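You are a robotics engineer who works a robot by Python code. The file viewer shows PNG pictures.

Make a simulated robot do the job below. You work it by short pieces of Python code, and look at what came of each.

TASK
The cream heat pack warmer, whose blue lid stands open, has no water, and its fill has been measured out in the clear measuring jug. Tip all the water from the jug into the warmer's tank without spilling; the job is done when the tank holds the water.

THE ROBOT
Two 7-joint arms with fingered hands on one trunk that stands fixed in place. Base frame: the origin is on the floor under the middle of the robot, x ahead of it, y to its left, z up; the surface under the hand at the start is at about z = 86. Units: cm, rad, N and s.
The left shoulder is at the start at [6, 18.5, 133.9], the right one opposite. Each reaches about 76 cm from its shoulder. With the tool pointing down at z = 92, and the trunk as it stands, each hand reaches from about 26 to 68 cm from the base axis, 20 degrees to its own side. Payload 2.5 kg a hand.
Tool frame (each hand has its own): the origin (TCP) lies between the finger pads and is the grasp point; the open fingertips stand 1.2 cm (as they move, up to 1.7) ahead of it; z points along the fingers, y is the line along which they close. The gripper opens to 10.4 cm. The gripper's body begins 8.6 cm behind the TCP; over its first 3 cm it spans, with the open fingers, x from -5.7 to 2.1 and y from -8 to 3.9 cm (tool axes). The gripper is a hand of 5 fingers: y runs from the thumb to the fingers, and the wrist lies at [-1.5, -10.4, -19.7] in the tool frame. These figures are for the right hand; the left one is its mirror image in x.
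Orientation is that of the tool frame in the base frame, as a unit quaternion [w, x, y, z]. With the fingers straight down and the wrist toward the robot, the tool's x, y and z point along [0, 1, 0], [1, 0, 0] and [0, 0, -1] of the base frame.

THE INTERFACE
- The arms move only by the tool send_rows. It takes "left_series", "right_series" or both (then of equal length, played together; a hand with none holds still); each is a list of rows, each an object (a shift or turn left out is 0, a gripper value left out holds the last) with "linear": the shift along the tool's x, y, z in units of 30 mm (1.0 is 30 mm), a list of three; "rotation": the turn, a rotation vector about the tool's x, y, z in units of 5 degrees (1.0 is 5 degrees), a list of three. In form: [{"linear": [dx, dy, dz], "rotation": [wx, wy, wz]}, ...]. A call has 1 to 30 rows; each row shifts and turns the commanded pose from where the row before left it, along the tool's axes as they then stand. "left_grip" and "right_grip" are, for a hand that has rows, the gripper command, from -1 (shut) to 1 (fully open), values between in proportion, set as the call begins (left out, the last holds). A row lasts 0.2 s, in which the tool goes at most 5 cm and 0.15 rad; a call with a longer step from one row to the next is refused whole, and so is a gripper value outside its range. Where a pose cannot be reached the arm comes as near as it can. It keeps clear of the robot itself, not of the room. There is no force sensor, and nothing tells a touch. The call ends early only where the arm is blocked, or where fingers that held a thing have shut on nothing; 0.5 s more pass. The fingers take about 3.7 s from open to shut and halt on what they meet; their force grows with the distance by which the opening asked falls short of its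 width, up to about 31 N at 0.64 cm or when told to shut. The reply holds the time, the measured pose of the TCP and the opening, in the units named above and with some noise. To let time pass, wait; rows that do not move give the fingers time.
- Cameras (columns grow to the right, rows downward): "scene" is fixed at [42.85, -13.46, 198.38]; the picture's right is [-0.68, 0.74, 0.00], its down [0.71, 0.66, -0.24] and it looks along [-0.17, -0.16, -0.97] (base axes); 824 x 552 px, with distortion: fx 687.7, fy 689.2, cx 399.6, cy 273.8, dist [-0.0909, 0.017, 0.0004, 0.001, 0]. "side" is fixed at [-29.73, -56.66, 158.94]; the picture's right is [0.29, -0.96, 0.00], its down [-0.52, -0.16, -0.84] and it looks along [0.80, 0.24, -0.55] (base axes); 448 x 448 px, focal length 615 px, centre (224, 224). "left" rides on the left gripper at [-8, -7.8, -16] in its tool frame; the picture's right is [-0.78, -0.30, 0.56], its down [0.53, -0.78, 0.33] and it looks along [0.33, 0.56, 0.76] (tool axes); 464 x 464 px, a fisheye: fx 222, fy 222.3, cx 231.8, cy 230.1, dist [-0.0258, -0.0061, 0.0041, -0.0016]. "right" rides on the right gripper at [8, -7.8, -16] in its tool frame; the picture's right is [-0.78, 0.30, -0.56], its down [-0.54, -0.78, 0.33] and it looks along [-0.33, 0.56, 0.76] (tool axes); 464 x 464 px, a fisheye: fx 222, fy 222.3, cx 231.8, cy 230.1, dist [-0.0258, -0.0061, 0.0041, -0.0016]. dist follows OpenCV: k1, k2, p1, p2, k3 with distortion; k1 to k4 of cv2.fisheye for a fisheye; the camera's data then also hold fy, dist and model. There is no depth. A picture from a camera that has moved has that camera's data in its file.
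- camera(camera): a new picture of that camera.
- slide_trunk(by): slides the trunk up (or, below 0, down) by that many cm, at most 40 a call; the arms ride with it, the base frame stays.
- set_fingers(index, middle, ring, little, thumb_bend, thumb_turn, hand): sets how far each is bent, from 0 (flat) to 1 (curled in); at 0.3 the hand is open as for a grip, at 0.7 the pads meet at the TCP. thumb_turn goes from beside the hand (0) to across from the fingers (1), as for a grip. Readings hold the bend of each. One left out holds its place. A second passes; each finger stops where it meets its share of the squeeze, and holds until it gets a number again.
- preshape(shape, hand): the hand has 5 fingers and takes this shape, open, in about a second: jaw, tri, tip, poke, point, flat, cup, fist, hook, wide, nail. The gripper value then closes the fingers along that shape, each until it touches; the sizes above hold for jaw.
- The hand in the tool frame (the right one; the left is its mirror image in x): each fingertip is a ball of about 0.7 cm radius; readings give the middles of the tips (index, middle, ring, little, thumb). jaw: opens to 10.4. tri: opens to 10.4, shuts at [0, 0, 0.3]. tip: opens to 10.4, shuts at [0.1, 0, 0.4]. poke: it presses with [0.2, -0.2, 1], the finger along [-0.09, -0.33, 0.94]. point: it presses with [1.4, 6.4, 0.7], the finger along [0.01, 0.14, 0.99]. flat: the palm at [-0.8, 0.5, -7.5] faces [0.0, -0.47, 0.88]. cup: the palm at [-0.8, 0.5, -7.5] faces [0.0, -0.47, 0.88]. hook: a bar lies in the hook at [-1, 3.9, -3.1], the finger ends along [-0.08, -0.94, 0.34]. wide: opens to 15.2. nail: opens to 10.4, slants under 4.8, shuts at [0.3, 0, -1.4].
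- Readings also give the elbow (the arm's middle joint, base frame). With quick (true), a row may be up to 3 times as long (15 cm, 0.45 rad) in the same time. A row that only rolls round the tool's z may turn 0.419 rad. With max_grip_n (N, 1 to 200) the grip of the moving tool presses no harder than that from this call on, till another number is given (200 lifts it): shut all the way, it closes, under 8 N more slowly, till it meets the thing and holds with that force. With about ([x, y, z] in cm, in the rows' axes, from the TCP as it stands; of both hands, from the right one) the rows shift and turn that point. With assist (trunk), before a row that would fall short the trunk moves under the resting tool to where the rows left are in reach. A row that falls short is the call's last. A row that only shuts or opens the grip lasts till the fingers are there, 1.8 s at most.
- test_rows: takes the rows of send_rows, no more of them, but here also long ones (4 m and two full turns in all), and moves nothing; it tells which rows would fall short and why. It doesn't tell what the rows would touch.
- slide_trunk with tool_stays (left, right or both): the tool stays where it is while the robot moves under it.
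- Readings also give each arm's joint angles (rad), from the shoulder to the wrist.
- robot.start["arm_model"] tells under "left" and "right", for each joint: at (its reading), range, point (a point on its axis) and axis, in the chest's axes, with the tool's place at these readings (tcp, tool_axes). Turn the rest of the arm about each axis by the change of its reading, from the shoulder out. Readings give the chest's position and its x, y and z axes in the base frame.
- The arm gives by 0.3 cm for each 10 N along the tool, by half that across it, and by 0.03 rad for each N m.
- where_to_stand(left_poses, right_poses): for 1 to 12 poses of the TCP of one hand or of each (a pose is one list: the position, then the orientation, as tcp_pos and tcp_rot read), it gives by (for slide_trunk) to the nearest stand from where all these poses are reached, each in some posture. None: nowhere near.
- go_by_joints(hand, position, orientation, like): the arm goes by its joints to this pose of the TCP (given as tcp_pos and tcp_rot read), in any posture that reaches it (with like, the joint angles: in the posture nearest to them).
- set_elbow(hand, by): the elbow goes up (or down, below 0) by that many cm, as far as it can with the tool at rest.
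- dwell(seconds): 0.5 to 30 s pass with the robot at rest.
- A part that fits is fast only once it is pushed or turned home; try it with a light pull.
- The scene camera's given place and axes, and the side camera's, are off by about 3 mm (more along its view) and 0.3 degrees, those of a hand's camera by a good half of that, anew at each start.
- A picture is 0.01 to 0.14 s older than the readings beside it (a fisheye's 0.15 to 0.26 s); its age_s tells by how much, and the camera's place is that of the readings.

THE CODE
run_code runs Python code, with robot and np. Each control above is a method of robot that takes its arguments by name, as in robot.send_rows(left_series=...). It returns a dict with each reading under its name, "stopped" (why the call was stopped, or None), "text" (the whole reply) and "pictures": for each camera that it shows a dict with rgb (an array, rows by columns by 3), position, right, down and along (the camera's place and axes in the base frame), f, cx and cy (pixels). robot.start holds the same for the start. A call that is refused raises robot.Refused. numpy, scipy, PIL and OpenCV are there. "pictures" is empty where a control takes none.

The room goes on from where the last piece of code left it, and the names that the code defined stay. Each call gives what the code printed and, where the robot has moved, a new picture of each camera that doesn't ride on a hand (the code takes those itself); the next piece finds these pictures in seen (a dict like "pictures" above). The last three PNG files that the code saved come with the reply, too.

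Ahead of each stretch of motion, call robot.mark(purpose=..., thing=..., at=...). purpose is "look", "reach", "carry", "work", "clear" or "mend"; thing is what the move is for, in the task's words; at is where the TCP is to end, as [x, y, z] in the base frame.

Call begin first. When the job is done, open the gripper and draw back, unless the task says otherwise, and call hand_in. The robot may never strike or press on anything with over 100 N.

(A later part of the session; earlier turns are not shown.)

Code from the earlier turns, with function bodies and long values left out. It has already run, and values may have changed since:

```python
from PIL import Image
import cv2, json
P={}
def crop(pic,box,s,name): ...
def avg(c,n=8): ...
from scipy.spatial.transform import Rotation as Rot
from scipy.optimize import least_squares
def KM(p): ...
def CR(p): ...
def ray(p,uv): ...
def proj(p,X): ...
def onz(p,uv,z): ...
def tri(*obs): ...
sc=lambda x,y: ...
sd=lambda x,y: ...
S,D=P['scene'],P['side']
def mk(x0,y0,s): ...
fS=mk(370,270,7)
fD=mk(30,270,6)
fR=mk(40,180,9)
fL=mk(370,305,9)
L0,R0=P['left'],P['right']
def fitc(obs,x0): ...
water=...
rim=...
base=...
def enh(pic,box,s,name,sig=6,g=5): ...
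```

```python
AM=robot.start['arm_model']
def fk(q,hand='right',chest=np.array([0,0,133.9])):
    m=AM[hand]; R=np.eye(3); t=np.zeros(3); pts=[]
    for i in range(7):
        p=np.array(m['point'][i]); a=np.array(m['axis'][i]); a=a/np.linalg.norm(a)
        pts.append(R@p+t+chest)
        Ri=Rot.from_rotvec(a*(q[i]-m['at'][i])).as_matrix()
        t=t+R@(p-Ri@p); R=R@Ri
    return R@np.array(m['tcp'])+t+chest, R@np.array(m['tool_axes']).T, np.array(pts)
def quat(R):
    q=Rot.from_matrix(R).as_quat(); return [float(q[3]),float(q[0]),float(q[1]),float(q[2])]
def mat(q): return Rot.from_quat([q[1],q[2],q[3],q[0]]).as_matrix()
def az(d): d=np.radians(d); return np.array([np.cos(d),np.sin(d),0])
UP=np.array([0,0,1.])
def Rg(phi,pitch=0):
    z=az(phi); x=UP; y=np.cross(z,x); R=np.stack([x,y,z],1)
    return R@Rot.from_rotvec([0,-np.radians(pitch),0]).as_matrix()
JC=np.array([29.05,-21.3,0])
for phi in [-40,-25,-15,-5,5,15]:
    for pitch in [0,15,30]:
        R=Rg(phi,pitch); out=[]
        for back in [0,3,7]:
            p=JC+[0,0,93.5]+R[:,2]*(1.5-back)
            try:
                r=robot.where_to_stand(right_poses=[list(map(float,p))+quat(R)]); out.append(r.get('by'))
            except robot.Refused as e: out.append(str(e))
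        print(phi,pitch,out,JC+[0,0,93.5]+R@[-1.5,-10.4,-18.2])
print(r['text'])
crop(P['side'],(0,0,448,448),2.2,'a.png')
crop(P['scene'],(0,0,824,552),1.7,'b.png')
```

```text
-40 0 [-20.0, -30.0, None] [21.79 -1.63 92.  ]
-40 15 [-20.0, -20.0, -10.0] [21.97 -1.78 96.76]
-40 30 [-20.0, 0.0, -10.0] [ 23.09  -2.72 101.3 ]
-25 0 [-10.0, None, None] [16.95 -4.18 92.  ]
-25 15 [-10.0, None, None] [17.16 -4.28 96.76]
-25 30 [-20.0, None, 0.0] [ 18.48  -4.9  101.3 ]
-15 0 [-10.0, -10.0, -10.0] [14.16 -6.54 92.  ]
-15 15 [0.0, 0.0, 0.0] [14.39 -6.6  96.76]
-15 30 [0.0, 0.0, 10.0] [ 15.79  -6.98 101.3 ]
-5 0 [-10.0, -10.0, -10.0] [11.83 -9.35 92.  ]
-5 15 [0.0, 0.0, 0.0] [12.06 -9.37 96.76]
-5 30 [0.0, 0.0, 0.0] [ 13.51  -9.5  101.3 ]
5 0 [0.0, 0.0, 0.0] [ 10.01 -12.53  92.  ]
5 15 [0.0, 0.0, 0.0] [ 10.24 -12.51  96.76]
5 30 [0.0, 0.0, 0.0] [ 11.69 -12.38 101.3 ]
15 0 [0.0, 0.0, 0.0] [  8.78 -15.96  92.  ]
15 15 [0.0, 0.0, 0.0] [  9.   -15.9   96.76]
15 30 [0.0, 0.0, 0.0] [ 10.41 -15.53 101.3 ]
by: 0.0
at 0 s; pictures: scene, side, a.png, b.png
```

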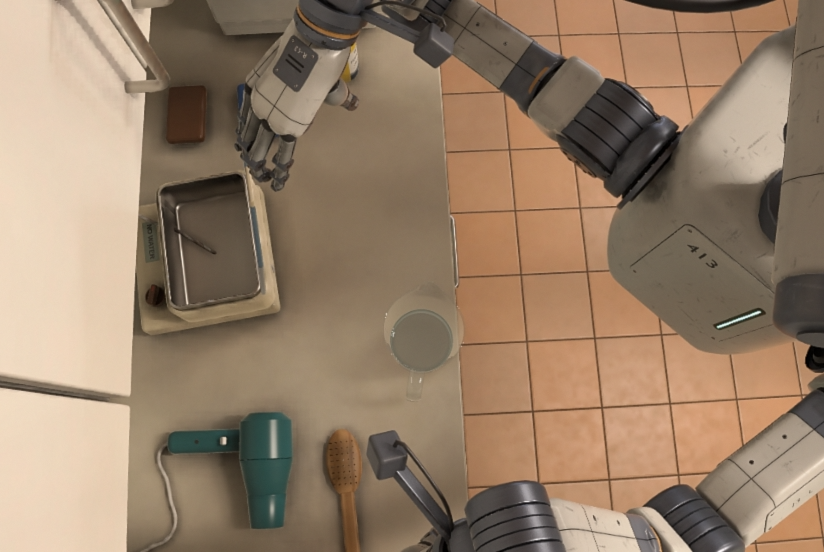

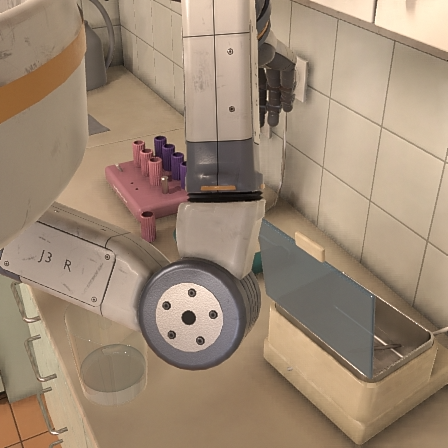

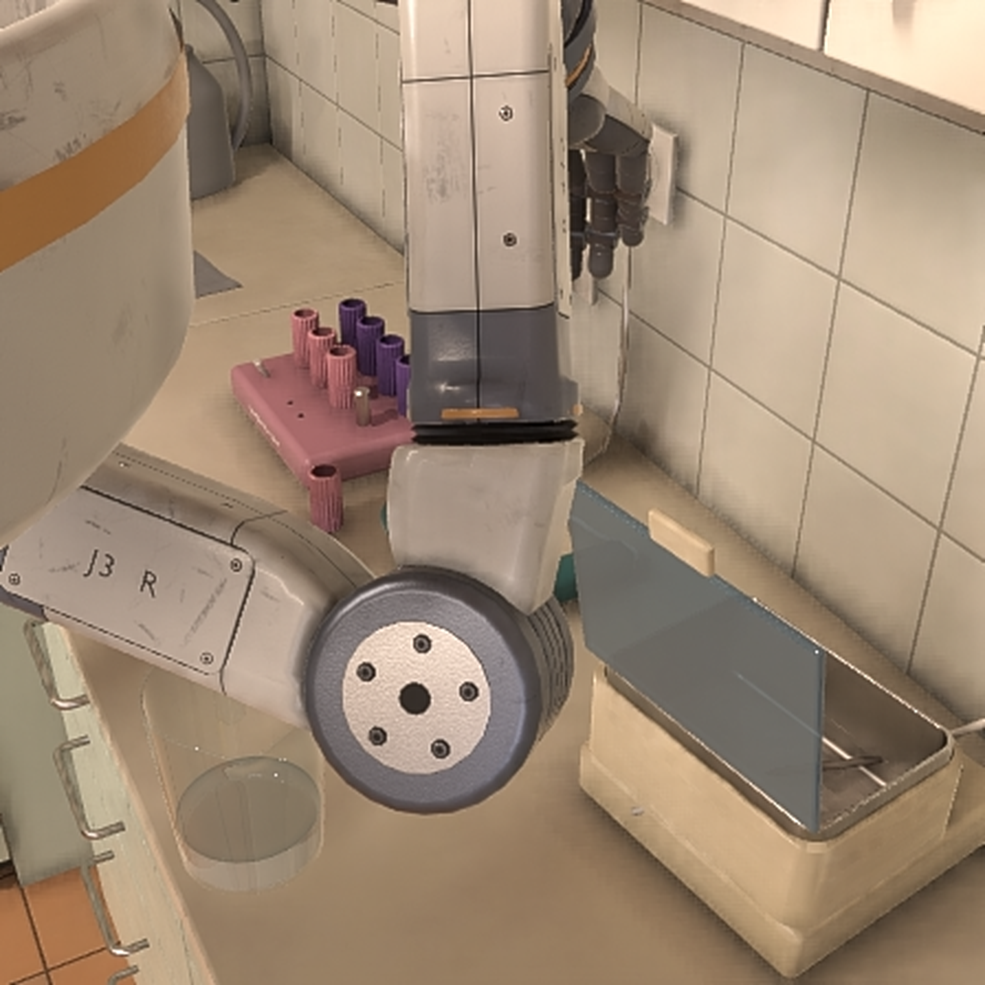

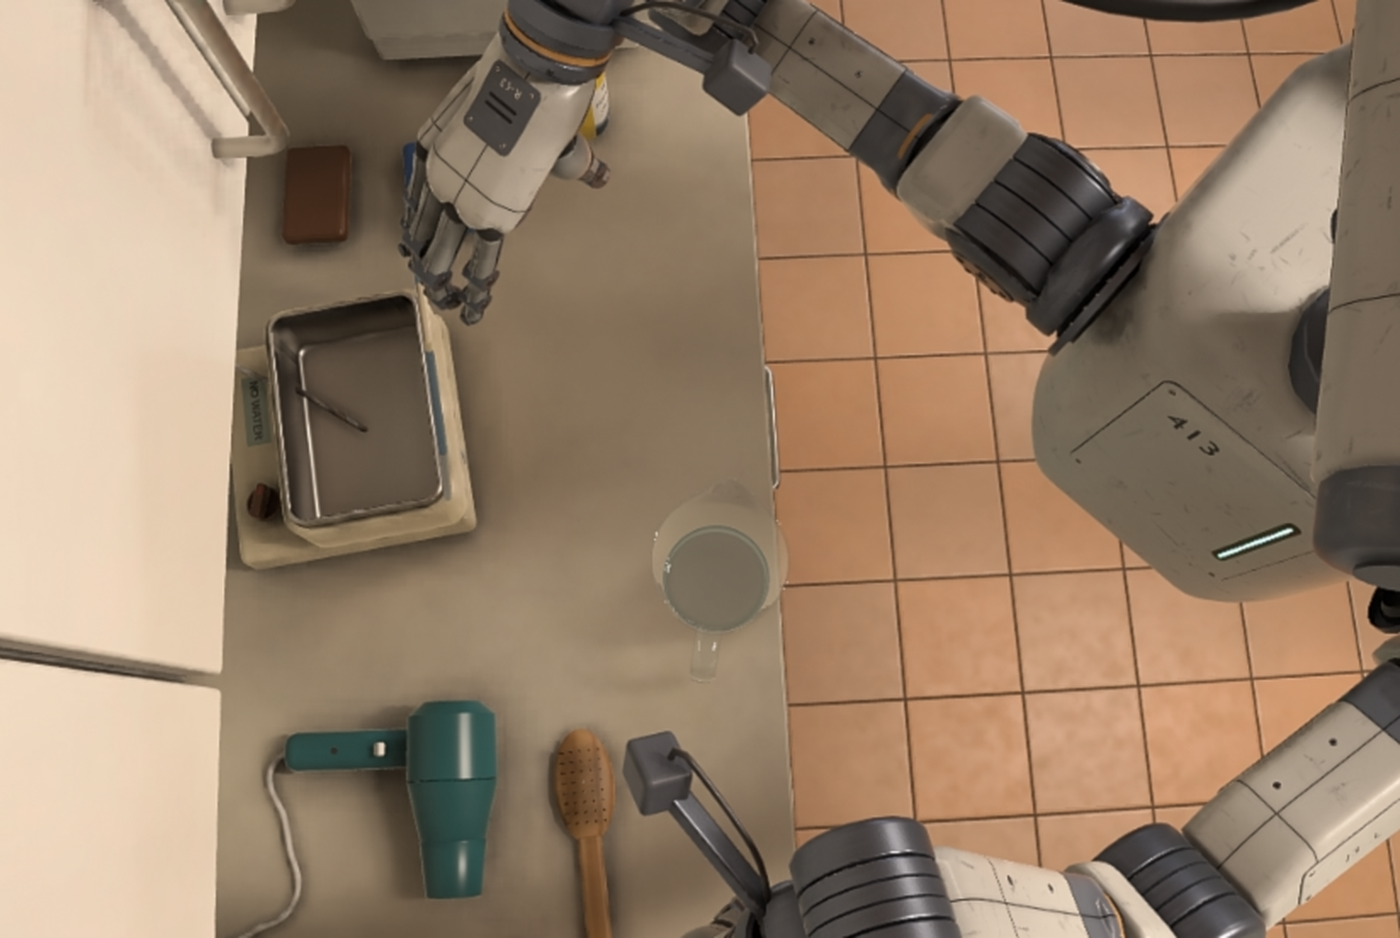

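```python
LIM=np.array(AM['right']['range'])
def ik(p,R,q0,chest=np.array([0,0,133.9]),w=0.05,elb=None):
    def res(q):
        t,Rq,pts=fk(q,'right',chest)
        r=[t-p,20*Rot.from_matrix(Rq@R.T).as_rotvec(),w*(q-q0)]
        if elb is not None: r.append(0.01*(pts[3]-elb))
        return np.concatenate(r)
    r=least_squares(res,np.clip(q0,LIM[:,0]+1e-3,LIM[:,1]-1e-3),bounds=(LIM[:,0],LIM[:,1]))
    return r.x,np.linalg.norm(r.fun[:6])
rng=np.random.default_rng(0)
def sols(p,R,n=30,ch=133.9):
    out=[]
    for i in range(n):
        q,e=ik(p,R,rng.uniform(LIM[:,0],LIM[:,1]),np.array([0,0,ch]),w=0.002)
        if e<0.1: out.append(np.r_[q,fk(q,'right',np.array([0,0,ch]))[2][3]])
    out=np.array(out); return out[np.lexsort((out[:,2],np.sign(out[:,5])))] if len(out) else out
R=Rg(-5,0); pg=JC+[0,0,93.5]+R[:,2]*1.5
print(sols(pg,R))
lip0=JC+az(215)*7.4+[0,0,100.2]
def pourpose(lip,yaw,tilt,pg=pg,Rgr=R,lip0=lip0,sp=215):
    Rj=Rot.from_rotvec(np.cross(UP,az(yaw))*np.radians(tilt)).as_matrix()@Rot.from_rotvec(UP*np.radians(yaw-sp)).as_matrix()
    return np.array(lip)+Rj@(pg-lip0),Rj@Rgr
for tl in [50,110]:
    p,Rp=pourpose([44.5,-52,104],215,tl); print(tl,p); print(sols(p,Rp))
# counter height: edge line seen from scene and side
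f22=mk(0,0,2.2)
for z in [85,86,87,88]:
    a=onz(S,(442,80),z); b=onz(S,(466,480),z); d=(b-a)/np.linalg.norm(b-a); n=np.array([d[1],-d[0],0])
    print(z,[round(float((onz(p,uv,z)-a)@n),2) for p,uv in [(S,fS(632,800)),(D,fD(365,940)),(D,fD(15,120)),(R0,fR(255,980)),(R0,fR(132,100)),(L0,fL(100,497))]])
for z in [86,87]: print(onz(D,sd(478,980),z),onz(D,sd(97,625),z))
print('tab',tri((S,sc(640,90)),(D,sd(338,195))))
```

```text
[[  0.07   0.46  -1.46   1.39  -1.08  -2.01  -2.43   7.93 -28.76 108.92]
 [ -0.02   0.45  -1.32   1.39  -1.2   -1.93  -2.47   5.93 -28.43 108.72]
 [ -0.2    0.38  -1.02   1.39  -1.43  -1.75  -2.52   1.84 -26.87 108.49]
 [ -0.49   0.05  -0.41   1.39  -1.97  -1.3   -2.47  -5.16 -19.05 109.24]
 [ -0.56  -0.31   0.05   1.39  -2.53  -1.    -2.21  -5.97 -10.27 111.06]
 [ -0.55  -0.4    0.16   1.39  -2.69  -0.96  -2.11  -5.38  -8.24 111.58]
 [  0.07   0.46  -1.46   1.39   2.06   2.01   0.71   7.92 -28.76 108.92]
 [  0.07   0.46  -1.46   1.39   2.06   2.01   0.71   7.92 -28.76 108.92]
 [ -0.32   0.29  -0.81   1.39   1.54   1.6    0.61  -1.   -24.88 108.54]
 [ -0.56  -0.27  -0.01   1.39   0.69   1.03   0.89  -6.16 -11.35 110.8 ]
 [ -0.55  -0.4    0.16   1.39   0.45   0.96   1.03  -5.38  -8.24 111.58]]
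50 [ 53.76 -46.69 106.24]
[[  1.01   0.64  -2.21   0.88  -0.24  -1.46  -1.17  24.48 -33.37 120.86]
 [  0.72   0.71  -1.51   0.88  -0.72  -1.35  -1.39  20.43 -34.57 117.58]
 [  0.66   0.7   -1.37   0.88  -0.81  -1.31  -1.43  19.7  -34.47 116.86]
 [  0.3    0.28   0.07   0.88  -2.01  -0.77  -1.53  15.52 -26.02 109.7 ]
 [  0.5   -0.08   0.98   0.88   2.86  -0.59  -0.91  19.95 -18.1  110.71]
 [  0.82  -0.14   1.75   0.88   1.85  -0.83  -0.54  25.55 -16.55 115.28]
 [  0.88  -0.13   1.89   0.88   1.71  -0.9   -0.52  26.47 -16.89 116.26]
 [  1.04  -0.04   2.29   0.88   1.33  -1.08  -0.54  28.6  -18.86 119.  ]
 [  1.12   0.05   2.57   0.88   1.08  -1.2   -0.59  29.47 -21.03 120.65]
 [  0.9    0.69  -1.93   0.88   2.7    1.43   1.87  22.8  -34.22 119.64]
 [  0.76   0.71  -1.6    0.88   2.48   1.37   1.78  20.95 -34.59 118.07]
 [  0.68   0.71  -1.41   0.88   2.36   1.32   1.73  19.92 -34.51 117.09]
 [  0.64   0.7   -1.32   0.88   2.3    1.3    1.7   19.43 -34.4  116.59]
 [  0.61   0.69  -1.25   0.88   2.26   1.28   1.69  19.11 -34.3  116.25]
 [  0.61   0.69  -1.25   0.88   2.25   1.28   1.69  19.09 -34.3  116.24]
 [  0.32   0.18   0.28   0.88   0.85   0.68   1.7   16.04 -23.85 109.34]
 [  0.47  -0.06   0.9    0.88  -0.15   0.58   2.17  19.42 -18.55 110.39]
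 [  0.99  -0.08   2.17   0.88  -1.7    1.02   2.62  28.04 -18.1  118.18]]
110 [ 47.82 -50.86 114.33]
[[  1.21   0.87  -2.1    1.28  -0.2   -1.7   -0.39  23.18 -37.97 126.26]
 [  1.04   0.91  -1.82   1.28  -0.36  -1.67  -0.5   21.42 -38.61 124.37]
 [  0.96   0.92  -1.68   1.28  -0.44  -1.65  -0.55  20.6  -38.75 123.42]
 [  0.91   0.92  -1.61   1.28  -0.48  -1.64  -0.57  20.17 -38.78 122.9 ]
 [  0.78   0.91  -1.38   1.28  -0.6   -1.59  -0.65  18.9  -38.68 121.28]
 [  0.63   0.88  -1.14   1.28  -0.72  -1.53  -0.72  17.61 -38.24 119.47]
 [  0.43   0.79  -0.76   1.28  -0.94  -1.41  -0.84  15.69 -36.67 116.32]
 [  0.42   0.78  -0.74   1.28  -0.95  -1.4   -0.85  15.59 -36.54 116.14]
 [  0.28   0.61  -0.36   1.28  -1.2   -1.21  -0.95  14.09 -33.29 112.72]
 [  0.24   0.48  -0.16   1.28  -1.36  -1.08  -1.    13.7  -30.65 110.97]
 [  0.24   0.27   0.13   1.28  -1.63  -0.87  -1.01  14.05 -26.   109.17]
 [  0.24   0.25   0.16   1.28  -1.67  -0.84  -1.01  14.19 -25.36 109.03]
 [  0.8   -0.33   1.42   1.28   2.32  -0.52   0.29  25.02 -11.67 115.89]
 [  0.87  -0.33   1.53   1.28   2.16  -0.57   0.37  26.02 -11.53 117.06]
 [  1.13  -0.29   1.97   1.28   1.7   -0.82   0.52  29.58 -12.59 121.99]
 [  0.42   0.78  -0.74   1.28   2.2    1.4    2.3   15.6  -36.56 116.17]
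 [  0.25   0.21   0.21   1.28   1.42   0.8    2.14  14.4  -24.5  108.87]
 [  0.3    0.05   0.43   1.28   1.14   0.64   2.21  15.74 -20.75 108.74]
 [  0.32   0.01   0.49   1.28   1.05   0.6    2.25  16.21 -19.79 108.86]
 [  0.33   0.     0.51   1.28   1.03   0.59   2.26  16.33 -19.56 108.9 ]
 [  0.54  -0.23   0.98   1.28   0.06   0.41   2.85  20.73 -13.93 111.65]
 [  1.02  -0.32   1.78   1.28  -1.27   0.71  -2.66  28.16 -11.82 119.86]
 [  1.23  -0.24   2.15   1.28  -1.6    0.93  -2.62  30.78 -13.8  124.07]]
85 [0.1, 0.39, 0.46, -0.14, -0.26, 0.02]
86 [0.1, 0.15, 0.22, -0.11, -0.23, 0.12]
87 [0.1, -0.08, -0.02, -0.08, -0.2, 0.22]
88 [0.1, -0.32, -0.26, -0.06, -0.18, 0.32]
[ 28.83 -58.75  86.  ] [ 41.67 -41.9   86.  ]
[ 28.03 -58.72  87.  ] [ 40.69 -42.1   87.  ]
tab (array([ 31.08, -50.78, 116.54]), [0.03, 0.03])
at 0 s; pictures: none, as the robot has not moved
```

```python
U=az(44.9); V=az(-45.1); E0=onz(S,(453,300),86.8)
for z in [132,136,140,144]:
    print(z,[round(float((onz(p,uv,z)-E0)@V),1) for p,uv in [(S,(143,120)),(S,(127,540)),(D,f22(740,20)),(D,f22(980,128))]])
print('cab handle',tri((S,(166,84)),(R0,(410,176))))
def rows_from(p,R,poses):
    rows=[]
    for p2,R2 in poses:
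        rows.append({"linear":[float(v) for v in R.T@(np.array(p2)-p)/3],"rotation":[float(v) for v in np.degrees(Rot.from_matrix(R.T@R2).as_rotvec())/5]})
        p,R=np.array(p2),R2
    return rows
st=robot.start
p0=np.array(st['right_tcp_pos']); Rs=mat(st['right_tcp_rot']); q0=np.array(st['right_joint angles'])
R=Rg(-5,0); pg=JC+[0,0,93.8]+R[:,2]*1.5
ppre=pg-R[:,2]*6+[0,0,12]
q1,e=ik(ppre,R,np.array([-0.3,0.3,-0.8,1.6,-1.6,-1.5,-2.5])); print(q1,e)
for s in np.linspace(0,1,11):
    t,Rq,pts=fk(q0+(q1-q0)*s); print(round(s,1),t,'v',round((t-E0)@V,1),'wrist',pts[5],round((pts[5]-E0)@V,1),'z',Rq[:,2],'x',Rq[:,0])
```

```text
132 [35.9, 35.5, 58.1, 55.1]
136 [34.3, 33.9, 47.8, 45.3]
140 [32.8, 32.4, 37.6, 35.5]
144 [31.2, 30.8, 27.3, 25.7]
cab handle (array([ 34.99, -47.44, 146.85]), [0.18, 0.18])
[-0.65  0.45 -0.82  2.04 -1.76 -1.68 -2.86] 0.000138443317911977
0.0 [ 26.57 -40.91 131.4 ] v 17.7 wrist [ 16.13 -42.41 151.12] 11.4 z [-0.  0. -1.] x [-0.  1.  0.]
0.1 [ 27.18 -46.68 124.42] v 22.2 wrist [ 20.64 -43.4  145.57] 15.3 z [-0.18 -0.24 -0.95] x [-0.05  0.97 -0.24]
0.2 [ 25.62 -51.46 118.09] v 24.5 wrist [ 23.95 -43.46 138.92] 17.6 z [-0.37 -0.49 -0.79] x [-0.24  0.87 -0.43]
0.3 [ 23.16 -54.86 113.28] v 25.2 wrist [ 25.87 -42.39 131.65] 18.2 z [-0.47 -0.71 -0.52] x [-0.52  0.7  -0.48]
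0.4 [ 21.19 -56.59 110.11] v 25.0 wrist [ 26.31 -40.09 124.32] 16.9 z [-0.42 -0.88 -0.21] x [-0.81  0.47 -0.35]
0.5 [ 20.61 -56.34 108.06] v 24.4 wrist [ 25.3  -36.59 117.45] 13.7 z [-0.19 -0.98  0.06] x [-0.98  0.19 -0.07]
0.6 [ 21.54 -53.75 106.46] v 23.2 wrist [ 22.99 -32.01 111.56] 8.8 z [ 0.14 -0.97  0.21] x [-0.95 -0.07  0.29]
0.7 [ 23.35 -48.56 104.99] v 20.8 wrist [ 19.6  -26.6  107.07] 2.6 z [ 0.49 -0.84  0.24] x [-0.74 -0.25  0.62]
0.8 [ 25.02 -40.86 103.88] v 16.5 wrist [ 15.4  -20.67 104.28] -4.5 z [ 0.77 -0.61  0.18] x [-0.43 -0.3   0.85]
0.9 [ 25.61 -31.27 103.87] v 10.2 wrist [ 10.7  -14.59 103.35] -12.2 z [ 0.94 -0.34  0.08] x [-0.15 -0.2   0.97]
1.0 [ 24.57 -20.91 105.8 ] v 2.1 wrist [  5.83  -8.78 104.3 ] -19.7 z [ 1.   -0.09  0.  ] x [-0.  0.  1.]
at 0 s; pictures: none, as the robot has not moved
```

```python
def slerp(Ra,Rb,s): return Ra@Rot.from_rotvec(Rot.from_matrix(Ra.T@Rb).as_rotvec()*s).as_matrix()
def bez(pts,s):
    pts=[np.array(p,float) for p in pts]
    while len(pts)>1: pts=[a+(b-a)*s for a,b in zip(pts,pts[1:])]
    return pts[0]
def track(poses,q,ch=133.9,show=True):
    for p,R in poses:
        q,e=ik(p,R,q,np.array([0,0,ch]))
        if show:
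            pts=fk(q,'right',np.array([0,0,ch]))[2]; print(p,q,round(e,2),'elb',pts[3],'wr',pts[5])
    return q
for phi in [-10,-5,5]:
    R=Rg(phi,0); pg=JC+[0,0,93.8]+R[:,2]*1.5
    pa=pg-R[:,2]*3+[0,0,16]
    poses=[(bez([p0,[33,-30,122],pa],s),slerp(Rs,R,s)) for s in np.linspace(0,1,17)[1:]]
    poses+=[(pa-[0,0,d],R) for d in (4,8,12,16)]+[(pg,R)]
    if phi==-5: track(poses,q0)
    r=robot.test_rows(right_series=rows_from(p0,Rs,poses)); print(phi,r['text'])
print(r.keys())
```

```text
-10 right hand would fall short: row 5, 6, 7, 8, 9, 10, 11, 12, 13, 14, 15, 16 (row 5: joint 4 at its end (1 is at the shoulder); short by 1.4 cm and 0.087 rad; another posture of the arm reaches the last pose; with assist the robot looks for a place from which the rows are in reach)
right fingertips at the last pose, as now bent (base frame): [[29.8, -27.3, 94.4], [29.9, -27.4, 92.7], [29.5, -27.3, 91.0], [27.6, -26.8, 89.5], [31.7, -15.7, 93.9]]
[ 27.39 -39.52 130.23] [-0.35  1.18  1.43  2.14  1.59 -1.94  0.3 ] 0.0 elb [  3.39 -44.22 125.85] wr [ 15.25 -41.49 148.92]
[ 28.05 -38.18 129.02] [-0.34  1.08  1.41  2.24  1.55 -1.87  0.41] 0.0 elb [  2.65 -43.21 123.35] wr [ 14.29 -40.45 146.52]
[ 28.61 -36.87 127.79] [-0.32  0.96  1.4   2.35  1.5  -1.8   0.5 ] 0.0 elb [  1.9  -41.76 120.67] wr [ 13.33 -39.2  143.96]
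[ 29.08 -35.56 126.54] [-0.32  0.83  1.38  2.46  1.44 -1.74  0.58] 0.0 elb [  1.15 -39.73 117.82] wr [ 12.39 -37.76 141.27]
[ 29.46 -34.28 125.26] [-0.06  0.65  1.27  2.51  1.32 -1.88  0.57] 0.8 elb [  5.34 -36.31 113.52] wr [ 11.84 -37.22 138.75]
[ 29.75 -33.   123.96] [ 0.14  0.45  1.26  2.51  1.21 -2.01  0.47] 2.45 elb [ 10.01 -31.88 110.71] wr [ 11.54 -37.81 136.06]
[ 29.95 -31.75 122.65] [ 0.22  0.24  1.33  2.51  1.16 -2.01  0.34] 3.93 elb [ 11.99 -26.92 108.88] wr [ 10.92 -38.04 132.44]
[ 30.05 -30.51 121.31] [ 0.33 -0.    1.48  2.51  1.12 -2.01  0.14] 5.06 elb [ 14.88 -20.4  108.4 ] wr [  9.89 -37.3  127.62]
[ 30.06 -29.29 119.94] [ 0.51 -0.26  1.76  2.51  1.11 -2.01 -0.14] 5.61 elb [ 18.71 -13.34 110.56] wr [  8.72 -34.56 121.95]
[ 29.98 -28.08 118.56] [ 0.67 -0.4   2.02  2.51  1.15 -2.01 -0.31] 5.46 elb [ 21.29  -9.61 113.4 ] wr [  7.86 -31.38 118.44]
[ 29.81 -26.89 117.15] [ 0.72 -0.4   2.12  2.51  1.17 -2.01 -0.28] 5.94 elb [ 22.04  -9.52 114.03] wr [  7.05 -30.54 117.71]
[ 29.54 -25.71 115.73] [ 1.19 -0.4   2.57  2.51  0.97 -2.01 -0.69] 5.84 elb [ 28.82  -8.95 122.9 ] wr [  9.9  -25.19 115.24]
[ 29.18 -24.55 114.28] [ 1.15 -0.4   2.57  2.51  0.98 -2.01 -0.58] 6.75 elb [ 28.43  -8.95 122.14] wr [  9.27 -25.19 115.12]
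[ 28.73 -23.41 112.81] [ 1.06 -0.4   2.57  2.43  1.07 -2.01 -0.47] 8.29 elb [ 27.19  -8.95 120.03] wr [  8.31 -25.41 112.81]
[ 28.19 -22.28 111.31] [ 0.95 -0.4   2.57  2.29  1.18 -2.01 -0.41] 9.96 elb [ 25.61  -8.95 117.87] wr [  7.38 -25.52 109.33]
[ 27.56 -21.17 109.8 ] [ 0.85 -0.4   2.57  2.1   1.28 -2.01 -0.39] 11.62 elb [ 23.86  -8.95 115.93] wr [  6.68 -25.18 104.91]
[ 27.56 -21.17 105.8 ] [ 0.72 -0.4   2.57  1.77  1.35 -2.01 -0.6 ] 10.76 elb [ 21.37  -8.95 113.76] wr [  6.79 -23.13  97.44]
[ 27.56 -21.17 101.8 ] [ 0.6  -0.4   2.57  1.41  1.41 -1.99 -0.85] 9.35 elb [ 18.84  -8.95 112.06] wr [  7.51 -19.24  90.95]
[ 27.56 -21.17  97.8 ] [ 0.51 -0.4   2.57  1.13  1.44 -1.94 -1.06] 7.42 elb [ 16.8   -8.95 110.99] wr [  8.35 -15.22  87.13]
[ 27.56 -21.17  93.8 ] [ 0.44 -0.4   2.57  0.94  1.45 -1.87 -1.2 ] 5.15 elb [ 15.27  -8.95 110.32] wr [  8.72 -12.24  85.3 ]
[ 30.54 -21.43  93.8 ] [ 0.51 -0.4   2.57  0.94  1.43 -1.82 -1.25] 4.91 elb [ 16.83  -8.95 111.  ] wr [ 11.96 -12.26  85.6 ]
-5 right hand would fall short: row 5, 6, 7, 8, 9, 10, 11, 12, 13, 14, 15, 16 (row 5: joint 4 at its end (1 is at the shoulder); short by 0.9 cm and 0.052 rad; another posture of the arm reaches the last pose; with assist the robot looks for a place from which the rows are in reach)
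right fingertips at the last pose, as now bent (base frame): [[30.2, -27.2, 94.4], [30.3, -27.3, 92.7], [29.9, -27.2, 91.0], [28.1, -26.9, 89.5], [31.2, -15.5, 93.9]]
5 right hand would fall short: row 6, 7, 8, 9, 10, 11, 12, 13, 14, 15 (row 6: joint 4 at its end (1 is at the shoulder); short by 1.8 cm and 0.122 rad; another posture of the arm reaches the last pose; with assist the robot looks for a place from which the rows are in reach)
right fingertips at the last pose, as now bent (base frame): [[31.2, -26.9, 94.4], [31.3, -27.0, 92.7], [30.9, -27.0, 91.0], [29.0, -27.0, 89.5], [30.1, -15.2, 93.8]]
dict_keys(['stopped', 'text', 'right hand would fall short', 'right fingertips at the last pose, as now bent (base frame)', 'pictures'])
at 0 s; pictures: scene, side
```

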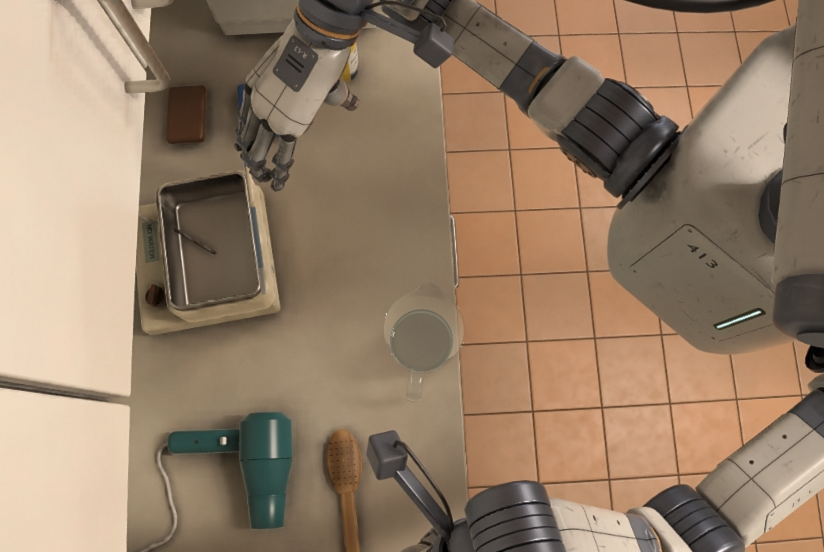

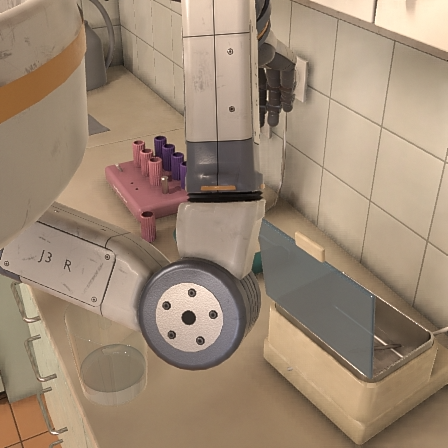

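```python
R=Rg(-5,0); pg=JC+[0,0,93.8]+R[:,2]*1.5
pa=pg-R[:,2]*3+[0,0,16]
for g in [[-0.3,0.3,-0.8,1.6,1.5,1.5,0.6],[-0.7,0.3,-0.6,2,1.2,1.4,0.4]]:
    q1,e=ik(pa,R,np.array(g)); print(q1,e)
    poses=[]
    for s in np.linspace(0,1,21):
        t,Rq,pts=fk(q0+(q1-q0)*s); poses.append((t,Rq))
        if round(s*20)%2==0: print(round(s,1),t,'v',round((t-E0)@V,1),'wrist',pts[5],round((pts[5]-E0)@V,1),'z',Rq[:,2],'x',Rq[:,0])
    poses=poses[1:]+[(pa-[0,0,d],R) for d in (4,8,12,16)]+[(pg,R)]
    r=robot.test_rows(right_series=rows_from(p0,Rs,poses)); print(r['text'])
```

```text
[-0.62  0.45 -0.78  2.21  1.42  1.62  0.1 ] 0.00018192698034673706
0.0 [ 26.57 -40.91 131.4 ] v 17.7 wrist [ 16.13 -42.41 151.12] 11.4 z [-0.  0. -1.] x [-0.  1.  0.]
0.1 [ 33.11 -38.23 127.87] v 20.4 wrist [ 20.47 -42.98 145.71] 14.8 z [ 0.12  0.14 -0.98] x [-0.07  0.99  0.13]
0.2 [ 38.29 -34.89 124.33] v 21.7 wrist [ 23.67 -42.66 139.37] 16.9 z [ 0.24  0.29 -0.92] x [-0.13  0.95  0.27]
0.3 [ 41.99 -31.23 121.17] v 21.7 wrist [ 25.57 -41.28 132.57] 17.2 z [ 0.36  0.45 -0.82] x [-0.17  0.89  0.41]
0.4 [ 44.17 -27.69 118.64] v 20.7 wrist [ 26.11 -38.79 125.8 ] 15.8 z [ 0.48  0.57 -0.67] x [-0.2   0.81  0.55]
0.5 [ 44.9  -24.7  116.78] v 19.1 wrist [ 25.35 -35.22 119.55] 12.8 z [ 0.6   0.64 -0.48] x [-0.21  0.71  0.68]
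0.6 [ 44.23 -22.58 115.4 ] v 17.2 wrist [ 23.42 -30.71 114.27] 8.2 z [ 0.72  0.64 -0.29] x [-0.2   0.58  0.79]
0.7 [ 42.19 -21.42 114.2 ] v 14.9 wrist [ 20.54 -25.52 110.33] 2.5 z [ 0.83  0.55 -0.12] x [-0.17  0.45  0.88]
0.8 [ 38.76 -21.07 112.9 ] v 12.2 wrist [ 16.96 -19.94 107.97] -4.0 z [0.92 0.38 0.  ] x [-0.13  0.3   0.94]
0.9 [ 33.88 -21.14 111.39] v 8.8 wrist [ 12.97 -14.32 107.3 ] -10.8 z [0.99 0.16 0.05] x [-0.07  0.15  0.99]
1.0 [ 27.56 -21.17 109.8 ] v 4.4 wrist [  8.81  -9.04 108.3 ] -17.4 z [ 1.   -0.09  0.  ] x [-0.  0.  1.]
right hand would fall short: row 20 (row 20: the arm would meet the robot's body; short by 3.2 cm and 0.14 rad; another posture of the arm reaches the last pose; with assist the robot looks for a place from which the rows are in reach)
right fingertips at the last pose, as now bent (base frame): [[30.2, -27.2, 94.4], [30.3, -27.3, 92.7], [29.9, -27.2, 91.0], [28.1, -26.9, 89.5], [31.2, -15.5, 93.9]]
[-0.78  0.26 -0.59  2.21  1.3   1.37  0.15] 8.937950454796275e-05
0.0 [ 26.57 -40.91 131.4 ] v 17.7 wrist [ 16.13 -42.41 151.12] 11.4 z [-0.  0. -1.] x [-0.  1.  0.]
0.1 [ 32.47 -38.83 127.27] v 20.4 wrist [ 20.11 -43.36 145.36] 14.9 z [ 0.1   0.14 -0.98] x [-0.04  0.99  0.14]
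0.2 [ 37.11 -36.17 123.03] v 21.8 wrist [ 22.88 -43.36 138.72] 16.8 z [ 0.21  0.29 -0.93] x [-0.07  0.96  0.28]
0.3 [ 40.4  -33.08 119.1 ] v 21.9 wrist [ 24.31 -42.23 131.68] 17.0 z [ 0.32  0.43 -0.84] x [-0.09  0.9   0.42]
0.4 [ 42.31 -29.86 115.84] v 21.0 wrist [ 24.43 -39.91 124.76] 15.5 z [ 0.44  0.54 -0.72] x [-0.1   0.82  0.56]
0.5 [ 42.91 -26.84 113.43] v 19.2 wrist [ 23.33 -36.42 118.47] 12.2 z [ 0.57  0.61 -0.56] x [-0.1   0.72  0.69]
0.6 [ 42.26 -24.37 111.87] v 17.0 wrist [ 21.24 -31.9  113.26] 7.5 z [ 0.69  0.61 -0.38] x [-0.09  0.6   0.8 ]
0.7 [ 40.4  -22.66 110.98] v 14.5 wrist [ 18.43 -26.58 109.48] 1.8 z [ 0.82  0.54 -0.21] x [-0.07  0.46  0.88]
0.8 [ 37.35 -21.73 110.48] v 11.7 wrist [ 15.22 -20.76 107.35] -4.6 z [ 0.92  0.39 -0.08] x [-0.05  0.31  0.95]
0.9 [ 33.07 -21.37 110.13] v 8.4 wrist [ 11.92 -14.79 106.98] -11.2 z [0.99 0.17 0.  ] x [-0.03  0.16  0.99]
1.0 [ 27.56 -21.17 109.8 ] v 4.4 wrist [  8.81  -9.04 108.3 ] -17.4 z [ 1.   -0.09  0.  ] x [-0.  0.  1.]
right hand would fall short: row 20 (row 20: the arm would meet the robot's body; short by 2.7 cm and 0.14 rad; another posture of the arm reaches the last pose; with assist the robot looks for a place from which the rows are in reach)
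right fingertips at the last pose, as now bent (base frame): [[30.2, -27.2, 94.4], [30.3, -27.3, 92.7], [29.9, -27.3, 91.0], [28.1, -26.9, 89.5], [31.2, -15.5, 93.8]]
at 0 s; pictures: scene, side
```

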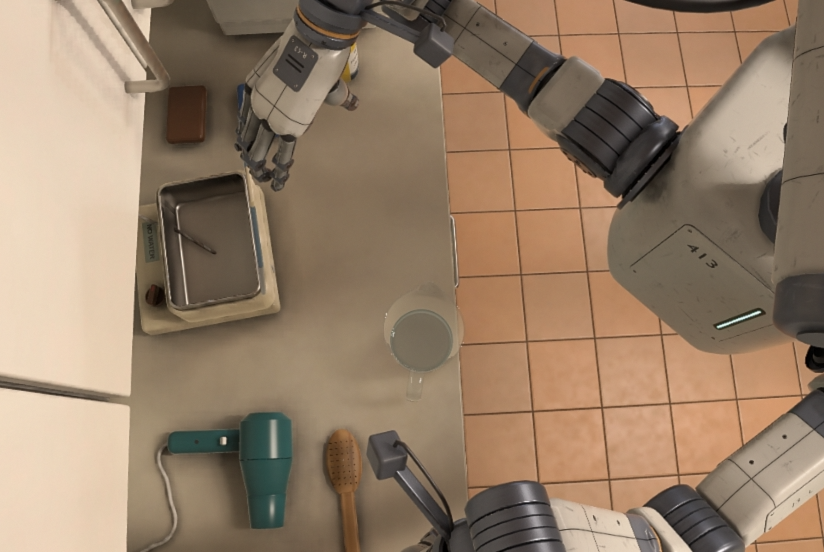

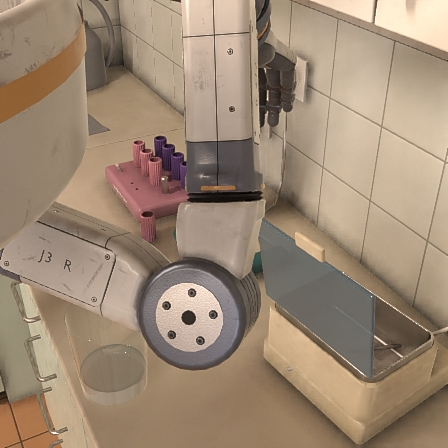

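```python
ZR=98.4
pl=[onz(S,sc(*q),ZR) for q in [(300,782),(660,716)]]; pr=[onz(S,sc(*q),ZR) for q in [(240,183),(570,120)]]
pf=[onz(S,sc(*q),ZR) for q in [(205,250),(255,735)]]; pn=[onz(S,sc(*q),ZR) for q in [(620,180),(690,670)]]
for n,a in zip('lrfn',(pl,pr,pf,pn)):
    d=a[1]-a[0]; print(n,a,np.degrees(np.arctan2(d[1],d[0])))
TA=az(53); TB=az(143)
al=np.mean([p@TA for p in pl]); ar=np.mean([p@TA for p in pr]); bf=np.mean([p@TB for p in pf]); bn=np.mean([p@TB for p in pn])
TC=TA*(al+ar)/2+TB*(bf+bn)/2; HA=(al-ar)/2; HB=(bn-bf)/2; print(TC,HA,HB)
def tk(p): p=np.array(p); return np.stack([(p-TC)@TA,(p-TC)@TB,p[...,2]],-1)
def kt(a,b,z): return TC+TA*a+TB*b+UP*z
for p in [[39.09,-41.21,113.91],[33.67,-47.02,116.62],[31.08,-50.78,116.54],[40.69,-41.85,90.45]]: print(tk(p))
print('lid TL',tri((S,sc(707,588)),(D,sd(95,78)),(R0,(194.5,227))))
def circ(c,r,z,n=48): return np.array([[c[0]+r*np.cos(t),c[1]+r*np.sin(t),z] for t in np.linspace(0,2*np.pi,n)])
def dens(P_,n=8):
    P_=np.array(P_); return np.concatenate([np.linspace(a,b,n) for a,b in zip(P_,P_[1:])])
def overlay(p,box,s,lines,name):
    im=Image.fromarray(p['rgb']).crop(box); im=np.array(im.resize((int(im.width*s),int(im.height*s)),Image.LANCZOS))
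    for L in lines:
        uv=(proj(p,L)-box[:2]+.5)*s-.5
        cv2.polylines(im,[np.round(uv).astype(np.int32)],False,(0,255,0),1,cv2.LINE_AA)
    Image.fromarray(im).save(name)
tank=dens([kt(HA,HB,ZR),kt(HA,-HB,ZR),kt(-HA,-HB,ZR),kt(-HA,HB,ZR),kt(HA,HB,ZR)])
lid=dens([kt(10,7,99.6),kt(10,9.7,114),kt(-10,9.7,114),kt(-10,7,99.6),kt(10,7,99.6)])
overlay(D,(240,200,448,448),4,[tank,lid],'a.png')
overlay(R0,(140,200,280,340),6,[tank,lid],'b.png')
overlay(S,(370,270,480,410),7,[circ(JC,5.8,100.4),circ(JC,5.05,86.8),np.array([JC+az(215)*7.4+UP*100.2,JC+az(35)*10.3+UP*99])],'c.png')
```

```text
l [array([ 50.83, -50.84,  98.4 ]), array([ 42.03, -44.28,  98.4 ])] 143.30996542149447
r [array([ 39.16, -66.25,  98.4 ]), array([ 30.67, -60.01,  98.4 ])] 143.70688814123406
f [array([ 41.41, -65.43,  98.4 ]), array([ 50.78, -52.9 ,  98.4 ])] 53.20186247205528
n [array([ 30.99, -57.4 ,  98.4 ]), array([ 40.43, -44.62,  98.4 ])] 53.56025326980704
[ 40.69 -55.36  -0.  ] 9.682431997563594 6.6007515311297915
[ 10.34   9.8  113.91]
[  2.43  10.63 116.62]
[ -2.13  10.44 116.54]
[10.79  8.14 90.45]
lid TL (array([ 39.15, -40.99, 113.82]), [0.15, 0.44, 0.44])
at 0 s; pictures: a.png, b.png, c.png
```

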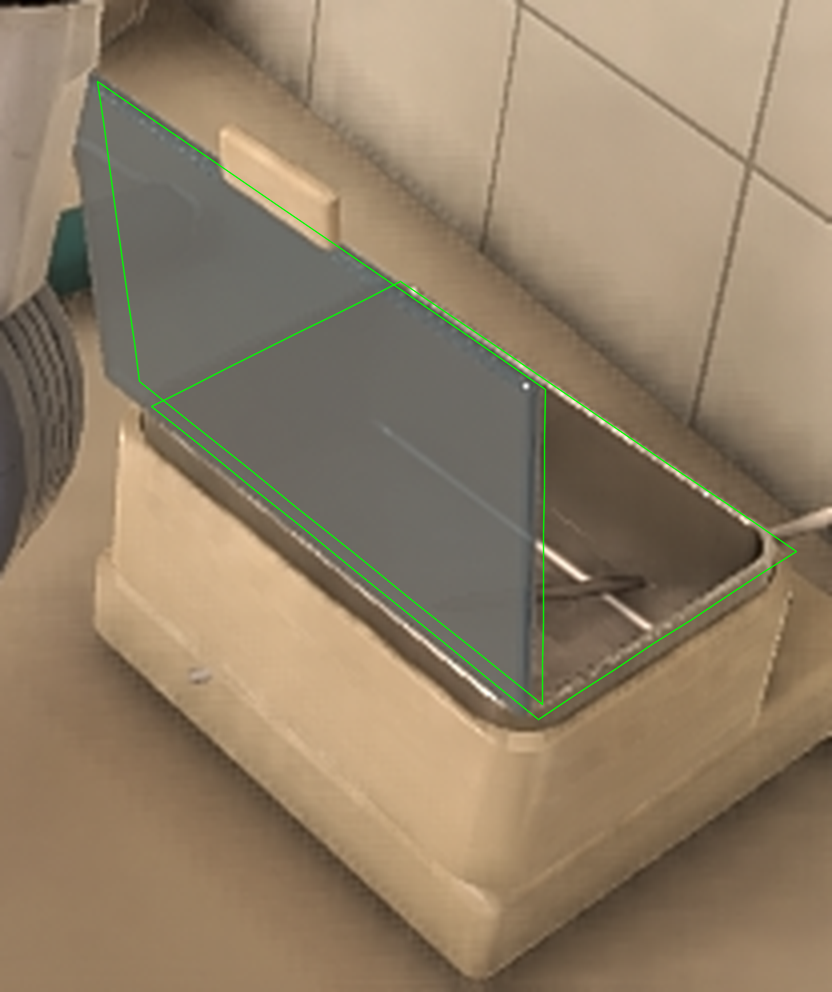

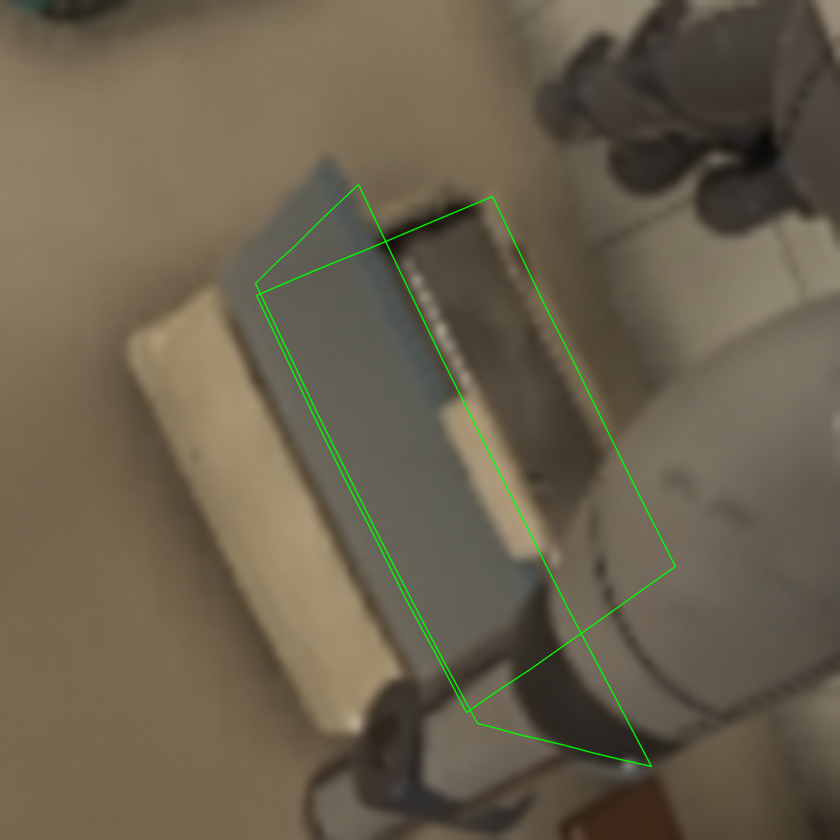

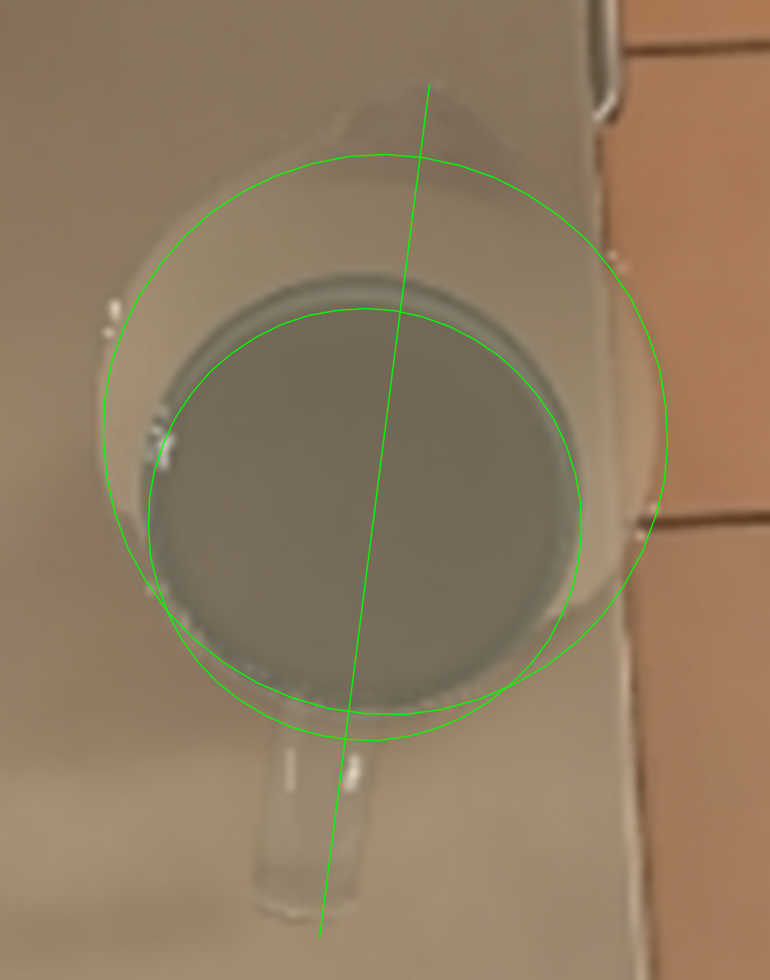

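```python
def seg(a,b,ra,rb,n=6): return [np.r_[np.array(a)+(np.array(b)-np.array(a))*s,ra+(rb-ra)*s] for s in np.linspace(0,1,n)]
def handmodel(w=0):
    H=[]
    for x in (0.9,-1.0,-2.8,-4.5):
        pip=[x,6.3+0.6*w,-4.2-0.9*w]; tip=[x,6.1+2.5*w,0.3-1.6*w]
        H+=seg([x,2.7,-7.5],pip,1.4,1.1)+seg(pip,tip,1.1,0.8)
    tm=[0,-6-1.3*w,-4.5-0.8*w]
    H+=seg([-0.3,-3.5,-10],tm,2,1.1)+seg(tm,[0,-6.1-2.3*w,0.2-1.5*w],1.0,0.8)
    for x in (-0.3,-3.2): H+=seg([x*0.6-0.6,-5,-12.5],[x,1.2,-9.2],2.6,2.3)
    H+=seg([-1.5,-5.8,-13.6],[-1.5,-10.4,-19.7],3.6,5.5)
    H+=seg([1.5,-7.5,-16],[7,-8.3,-17],1.2,1.2)+[np.array([8.5,-8.6,-17.1,2.6])]
    return np.array(H)
HM=handmodel(0); HW=handmodel(1)
def boxd(Pt,lo,hi):
    d=np.maximum(np.array(lo)-Pt,Pt-np.array(hi)); return np.linalg.norm(np.maximum(d,0),axis=1)+np.minimum(d.max(1),0)
def clear_w(Pw,r):
    T=tk(Pw); db=boxd(T,[-11,-8,86],[11,8.3,98.8])-r
    an=np.arctan2(2.6,15); L=T-[0,7.4,99]; L=np.stack([L[:,0],L[:,1]*np.cos(an)-L[:,2]*np.sin(an),L[:,1]*np.sin(an)+L[:,2]*np.cos(an)],1)
    dl=np.minimum(boxd(L,[-10.8,-0.4,0],[10.8,0.4,15.4]),boxd(L,[-2.6,-0.6,14],[2.6,0.6,18]))-r
    return db,dl
def jugpts(c,sp):
    J=[circ(c,5.05+0.75*s,86.8+13.6*s,24) for s in np.linspace(0,1,5)]
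    J.append(np.array([c+az(sp)*7.4+UP*100.2,c+az(sp)*6.3+UP*97.5,c-az(sp)*10.4+UP*99,c-az(sp)*10.4+UP*90]))
    return np.concatenate(J)
def evalpour(phi,yaw,lipf,tilts,q=None,zg=93.6):
    R=Rg(phi); pg=JC+[0,0,zg]+R[:,2]*1.4; Jt=(jugpts(JC,215)-pg)@R
    if q is None: q=np.array([0.4,0.4,-0.4,1,1.5,1,1.5])
    for tl in tilts:
        p,Rp=pourpose(lipf(tl),yaw,tl,pg,R)
        hb,hl=clear_w(HM[:,:3]@Rp.T+p,HM[:,3]); jb,jl=clear_w(Jt@Rp.T+p,0)
        q,e=ik(p,Rp,q)
        print(f"phi{phi} yaw{yaw} t{tl} hand-body {hb.min():.1f}({hb.argmin()}) hand-lid {hl.min():.1f}({hl.argmin()}) jug-body {jb.min():.1f} jug-lid {jl.min():.1f}",q,round(e,1))
lipf=lambda tl: kt(4.5,-1,np.interp(tl,[30,50,70,90,110],[110,106,104,102.8,102.3]))
for phi in (-10,0):
    for yaw in (215,205,195): evalpour(phi,yaw,lipf,[30,50,70,90,110])
```

```text
phi-10 yaw215 t30 hand-body 0.8(37) hand-lid 0.3(61) jug-body 1.8 jug-lid 6.6 [ 0.19  0.56 -0.27  1.24  1.9   0.92  0.87] 0.0
phi-10 yaw215 t50 hand-body 0.5(41) hand-lid 1.5(62) jug-body 3.2 jug-lid 5.7 [ 0.26  0.49 -0.3   1.1   1.79  0.96  1.3 ] 0.0
phi-10 yaw215 t70 hand-body 1.8(65) hand-lid 2.0(61) jug-body 4.8 jug-lid 5.0 [ 0.28  0.47 -0.27  1.11  1.77  0.99  1.61] 0.0
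phi-10 yaw215 t90 hand-body 3.0(65) hand-lid 1.6(61) jug-body 4.0 jug-lid 4.2 [ 0.25  0.46 -0.2   1.2   1.79  1.01  1.87] 0.0
phi-10 yaw215 t110 hand-body 4.6(65) hand-lid 0.3(60) jug-body 3.5 jug-lid 3.4 [ 0.19  0.46 -0.1   1.33  1.84  1.01  2.09] 0.0
phi-10 yaw205 t30 hand-body 0.8(37) hand-lid 1.8(84) jug-body 1.1 jug-lid 7.6 [ 0.33  0.44 -0.22  1.07  1.84  1.01  0.82] 0.0
phi-10 yaw205 t50 hand-body -0.2(41) hand-lid 2.3(84) jug-body 2.8 jug-lid 6.6 [ 0.43  0.39 -0.26  0.87  1.74  1.05  1.29] 0.0
phi-10 yaw205 t70 hand-body 1.8(29) hand-lid 2.9(84) jug-body 4.4 jug-lid 5.7 [ 0.45  0.37 -0.24  0.87  1.72  1.09  1.62] 0.0
phi-10 yaw205 t90 hand-body 3.0(65) hand-lid 3.4(72) jug-body 4.0 jug-lid 4.6 [ 0.41  0.38 -0.19  0.98  1.74  1.12  1.87] 0.0
phi-10 yaw205 t110 hand-body 4.6(65) hand-lid 2.1(72) jug-body 3.5 jug-lid 3.3 [ 0.34  0.39 -0.1   1.15  1.78  1.13  2.08] 0.0
phi-10 yaw195 t30 hand-body 0.8(36) hand-lid 2.8(84) jug-body 0.8 jug-lid 8.6 [ 0.51  0.35 -0.18  0.8   1.76  1.11  0.86] 0.0
phi-10 yaw195 t50 hand-body -0.3(40) hand-lid 2.6(84) jug-body 2.5 jug-lid 7.4 [ 0.68  0.3  -0.26  0.45  1.66  1.15  1.41] 0.0
phi-10 yaw195 t70 hand-body 1.5(40) hand-lid 2.7(84) jug-body 4.0 jug-lid 6.4 [ 0.72  0.29 -0.25  0.42  1.65  1.19  1.76] 0.0
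phi-10 yaw195 t90 hand-body 3.1(65) hand-lid 2.9(84) jug-body 4.0 jug-lid 5.1 [ 0.64  0.31 -0.2   0.63  1.69  1.23  1.95] 0.0
phi-10 yaw195 t110 hand-body 4.6(65) hand-lid 3.2(84) jug-body 3.5 jug-lid 3.5 [ 0.53  0.33 -0.12  0.88  1.73  1.26  2.13] 0.0
phi0 yaw215 t30 hand-body 0.6(71) hand-lid -1.8(72) jug-body 1.8 jug-lid 6.6 [ 0.16  0.63 -0.31  1.17  1.69  0.83  1.14] 0.0
phi0 yaw215 t50 hand-body -0.1(71) hand-lid 0.1(72) jug-body 3.2 jug-lid 5.7 [ 0.29  0.54 -0.39  0.94  1.55  0.97  1.61] 0.0
phi0 yaw215 t70 hand-body 1.0(65) hand-lid 1.2(73) jug-body 4.8 jug-lid 5.0 [ 0.35  0.49 -0.38  0.88  1.53  1.06  1.92] 0.0
phi0 yaw215 t90 hand-body 2.2(65) hand-lid 1.4(72) jug-body 4.0 jug-lid 4.2 [ 0.35  0.47 -0.32  0.94  1.57  1.12  2.16] 0.0
phi0 yaw215 t110 hand-body 3.9(65) hand-lid 0.7(72) jug-body 3.5 jug-lid 3.4 [ 0.3   0.47 -0.23  1.08  1.65  1.15  2.35] 0.0
phi0 yaw205 t30 hand-body 0.6(71) hand-lid -0.3(73) jug-body 1.1 jug-lid 7.6 [ 0.28  0.52 -0.27  1.04  1.7   0.92  1.03] 0.0
phi0 yaw205 t50 hand-body -0.0(71) hand-lid 1.5(73) jug-body 2.8 jug-lid 6.6 [ 0.45  0.44 -0.37  0.72  1.56  1.05  1.56] 0.0
phi0 yaw205 t70 hand-body 1.0(65) hand-lid 2.7(81) jug-body 4.4 jug-lid 5.7 [ 0.54  0.38 -0.37  0.59  1.53  1.15  1.92] 0.0
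phi0 yaw205 t90 hand-body 2.2(65) hand-lid 2.8(81) jug-body 4.0 jug-lid 4.6 [ 0.54  0.38 -0.32  0.66  1.56  1.22  2.17] 0.0
phi0 yaw205 t110 hand-body 3.5(84) hand-lid 2.5(72) jug-body 3.5 jug-lid 3.3 [ 0.48  0.39 -0.24  0.84  1.63  1.27  2.34] 0.0
phi0 yaw195 t30 hand-body 0.6(71) hand-lid 0.9(84) jug-body 0.8 jug-lid 8.6 [ 0.43  0.43 -0.24  0.83  1.67  1.02  1.  ] 0.0
phi0 yaw195 t50 hand-body -0.3(38) hand-lid 1.5(84) jug-body 2.5 jug-lid 7.4 [ 0.77  0.3  -0.42  0.15  1.51  1.16  1.73] 0.1
phi0 yaw195 t70 hand-body 1.0(65) hand-lid 2.0(84) jug-body 4.0 jug-lid 6.4 [ 0.8   0.29 -0.43  0.15  1.56  1.23  2.02] 0.9
phi0 yaw195 t90 hand-body 2.2(65) hand-lid 2.2(84) jug-body 4.0 jug-lid 5.1 [ 0.83  0.28 -0.43  0.15  1.63  1.32  2.3 ] 0.7
phi0 yaw195 t110 hand-body 2.8(84) hand-lid 2.4(84) jug-body 3.5 jug-lid 3.5 [ 0.76  0.32 -0.36  0.37  1.68  1.4   2.48] 0.0
at 0 s; pictures: none, as the robot has not moved
```

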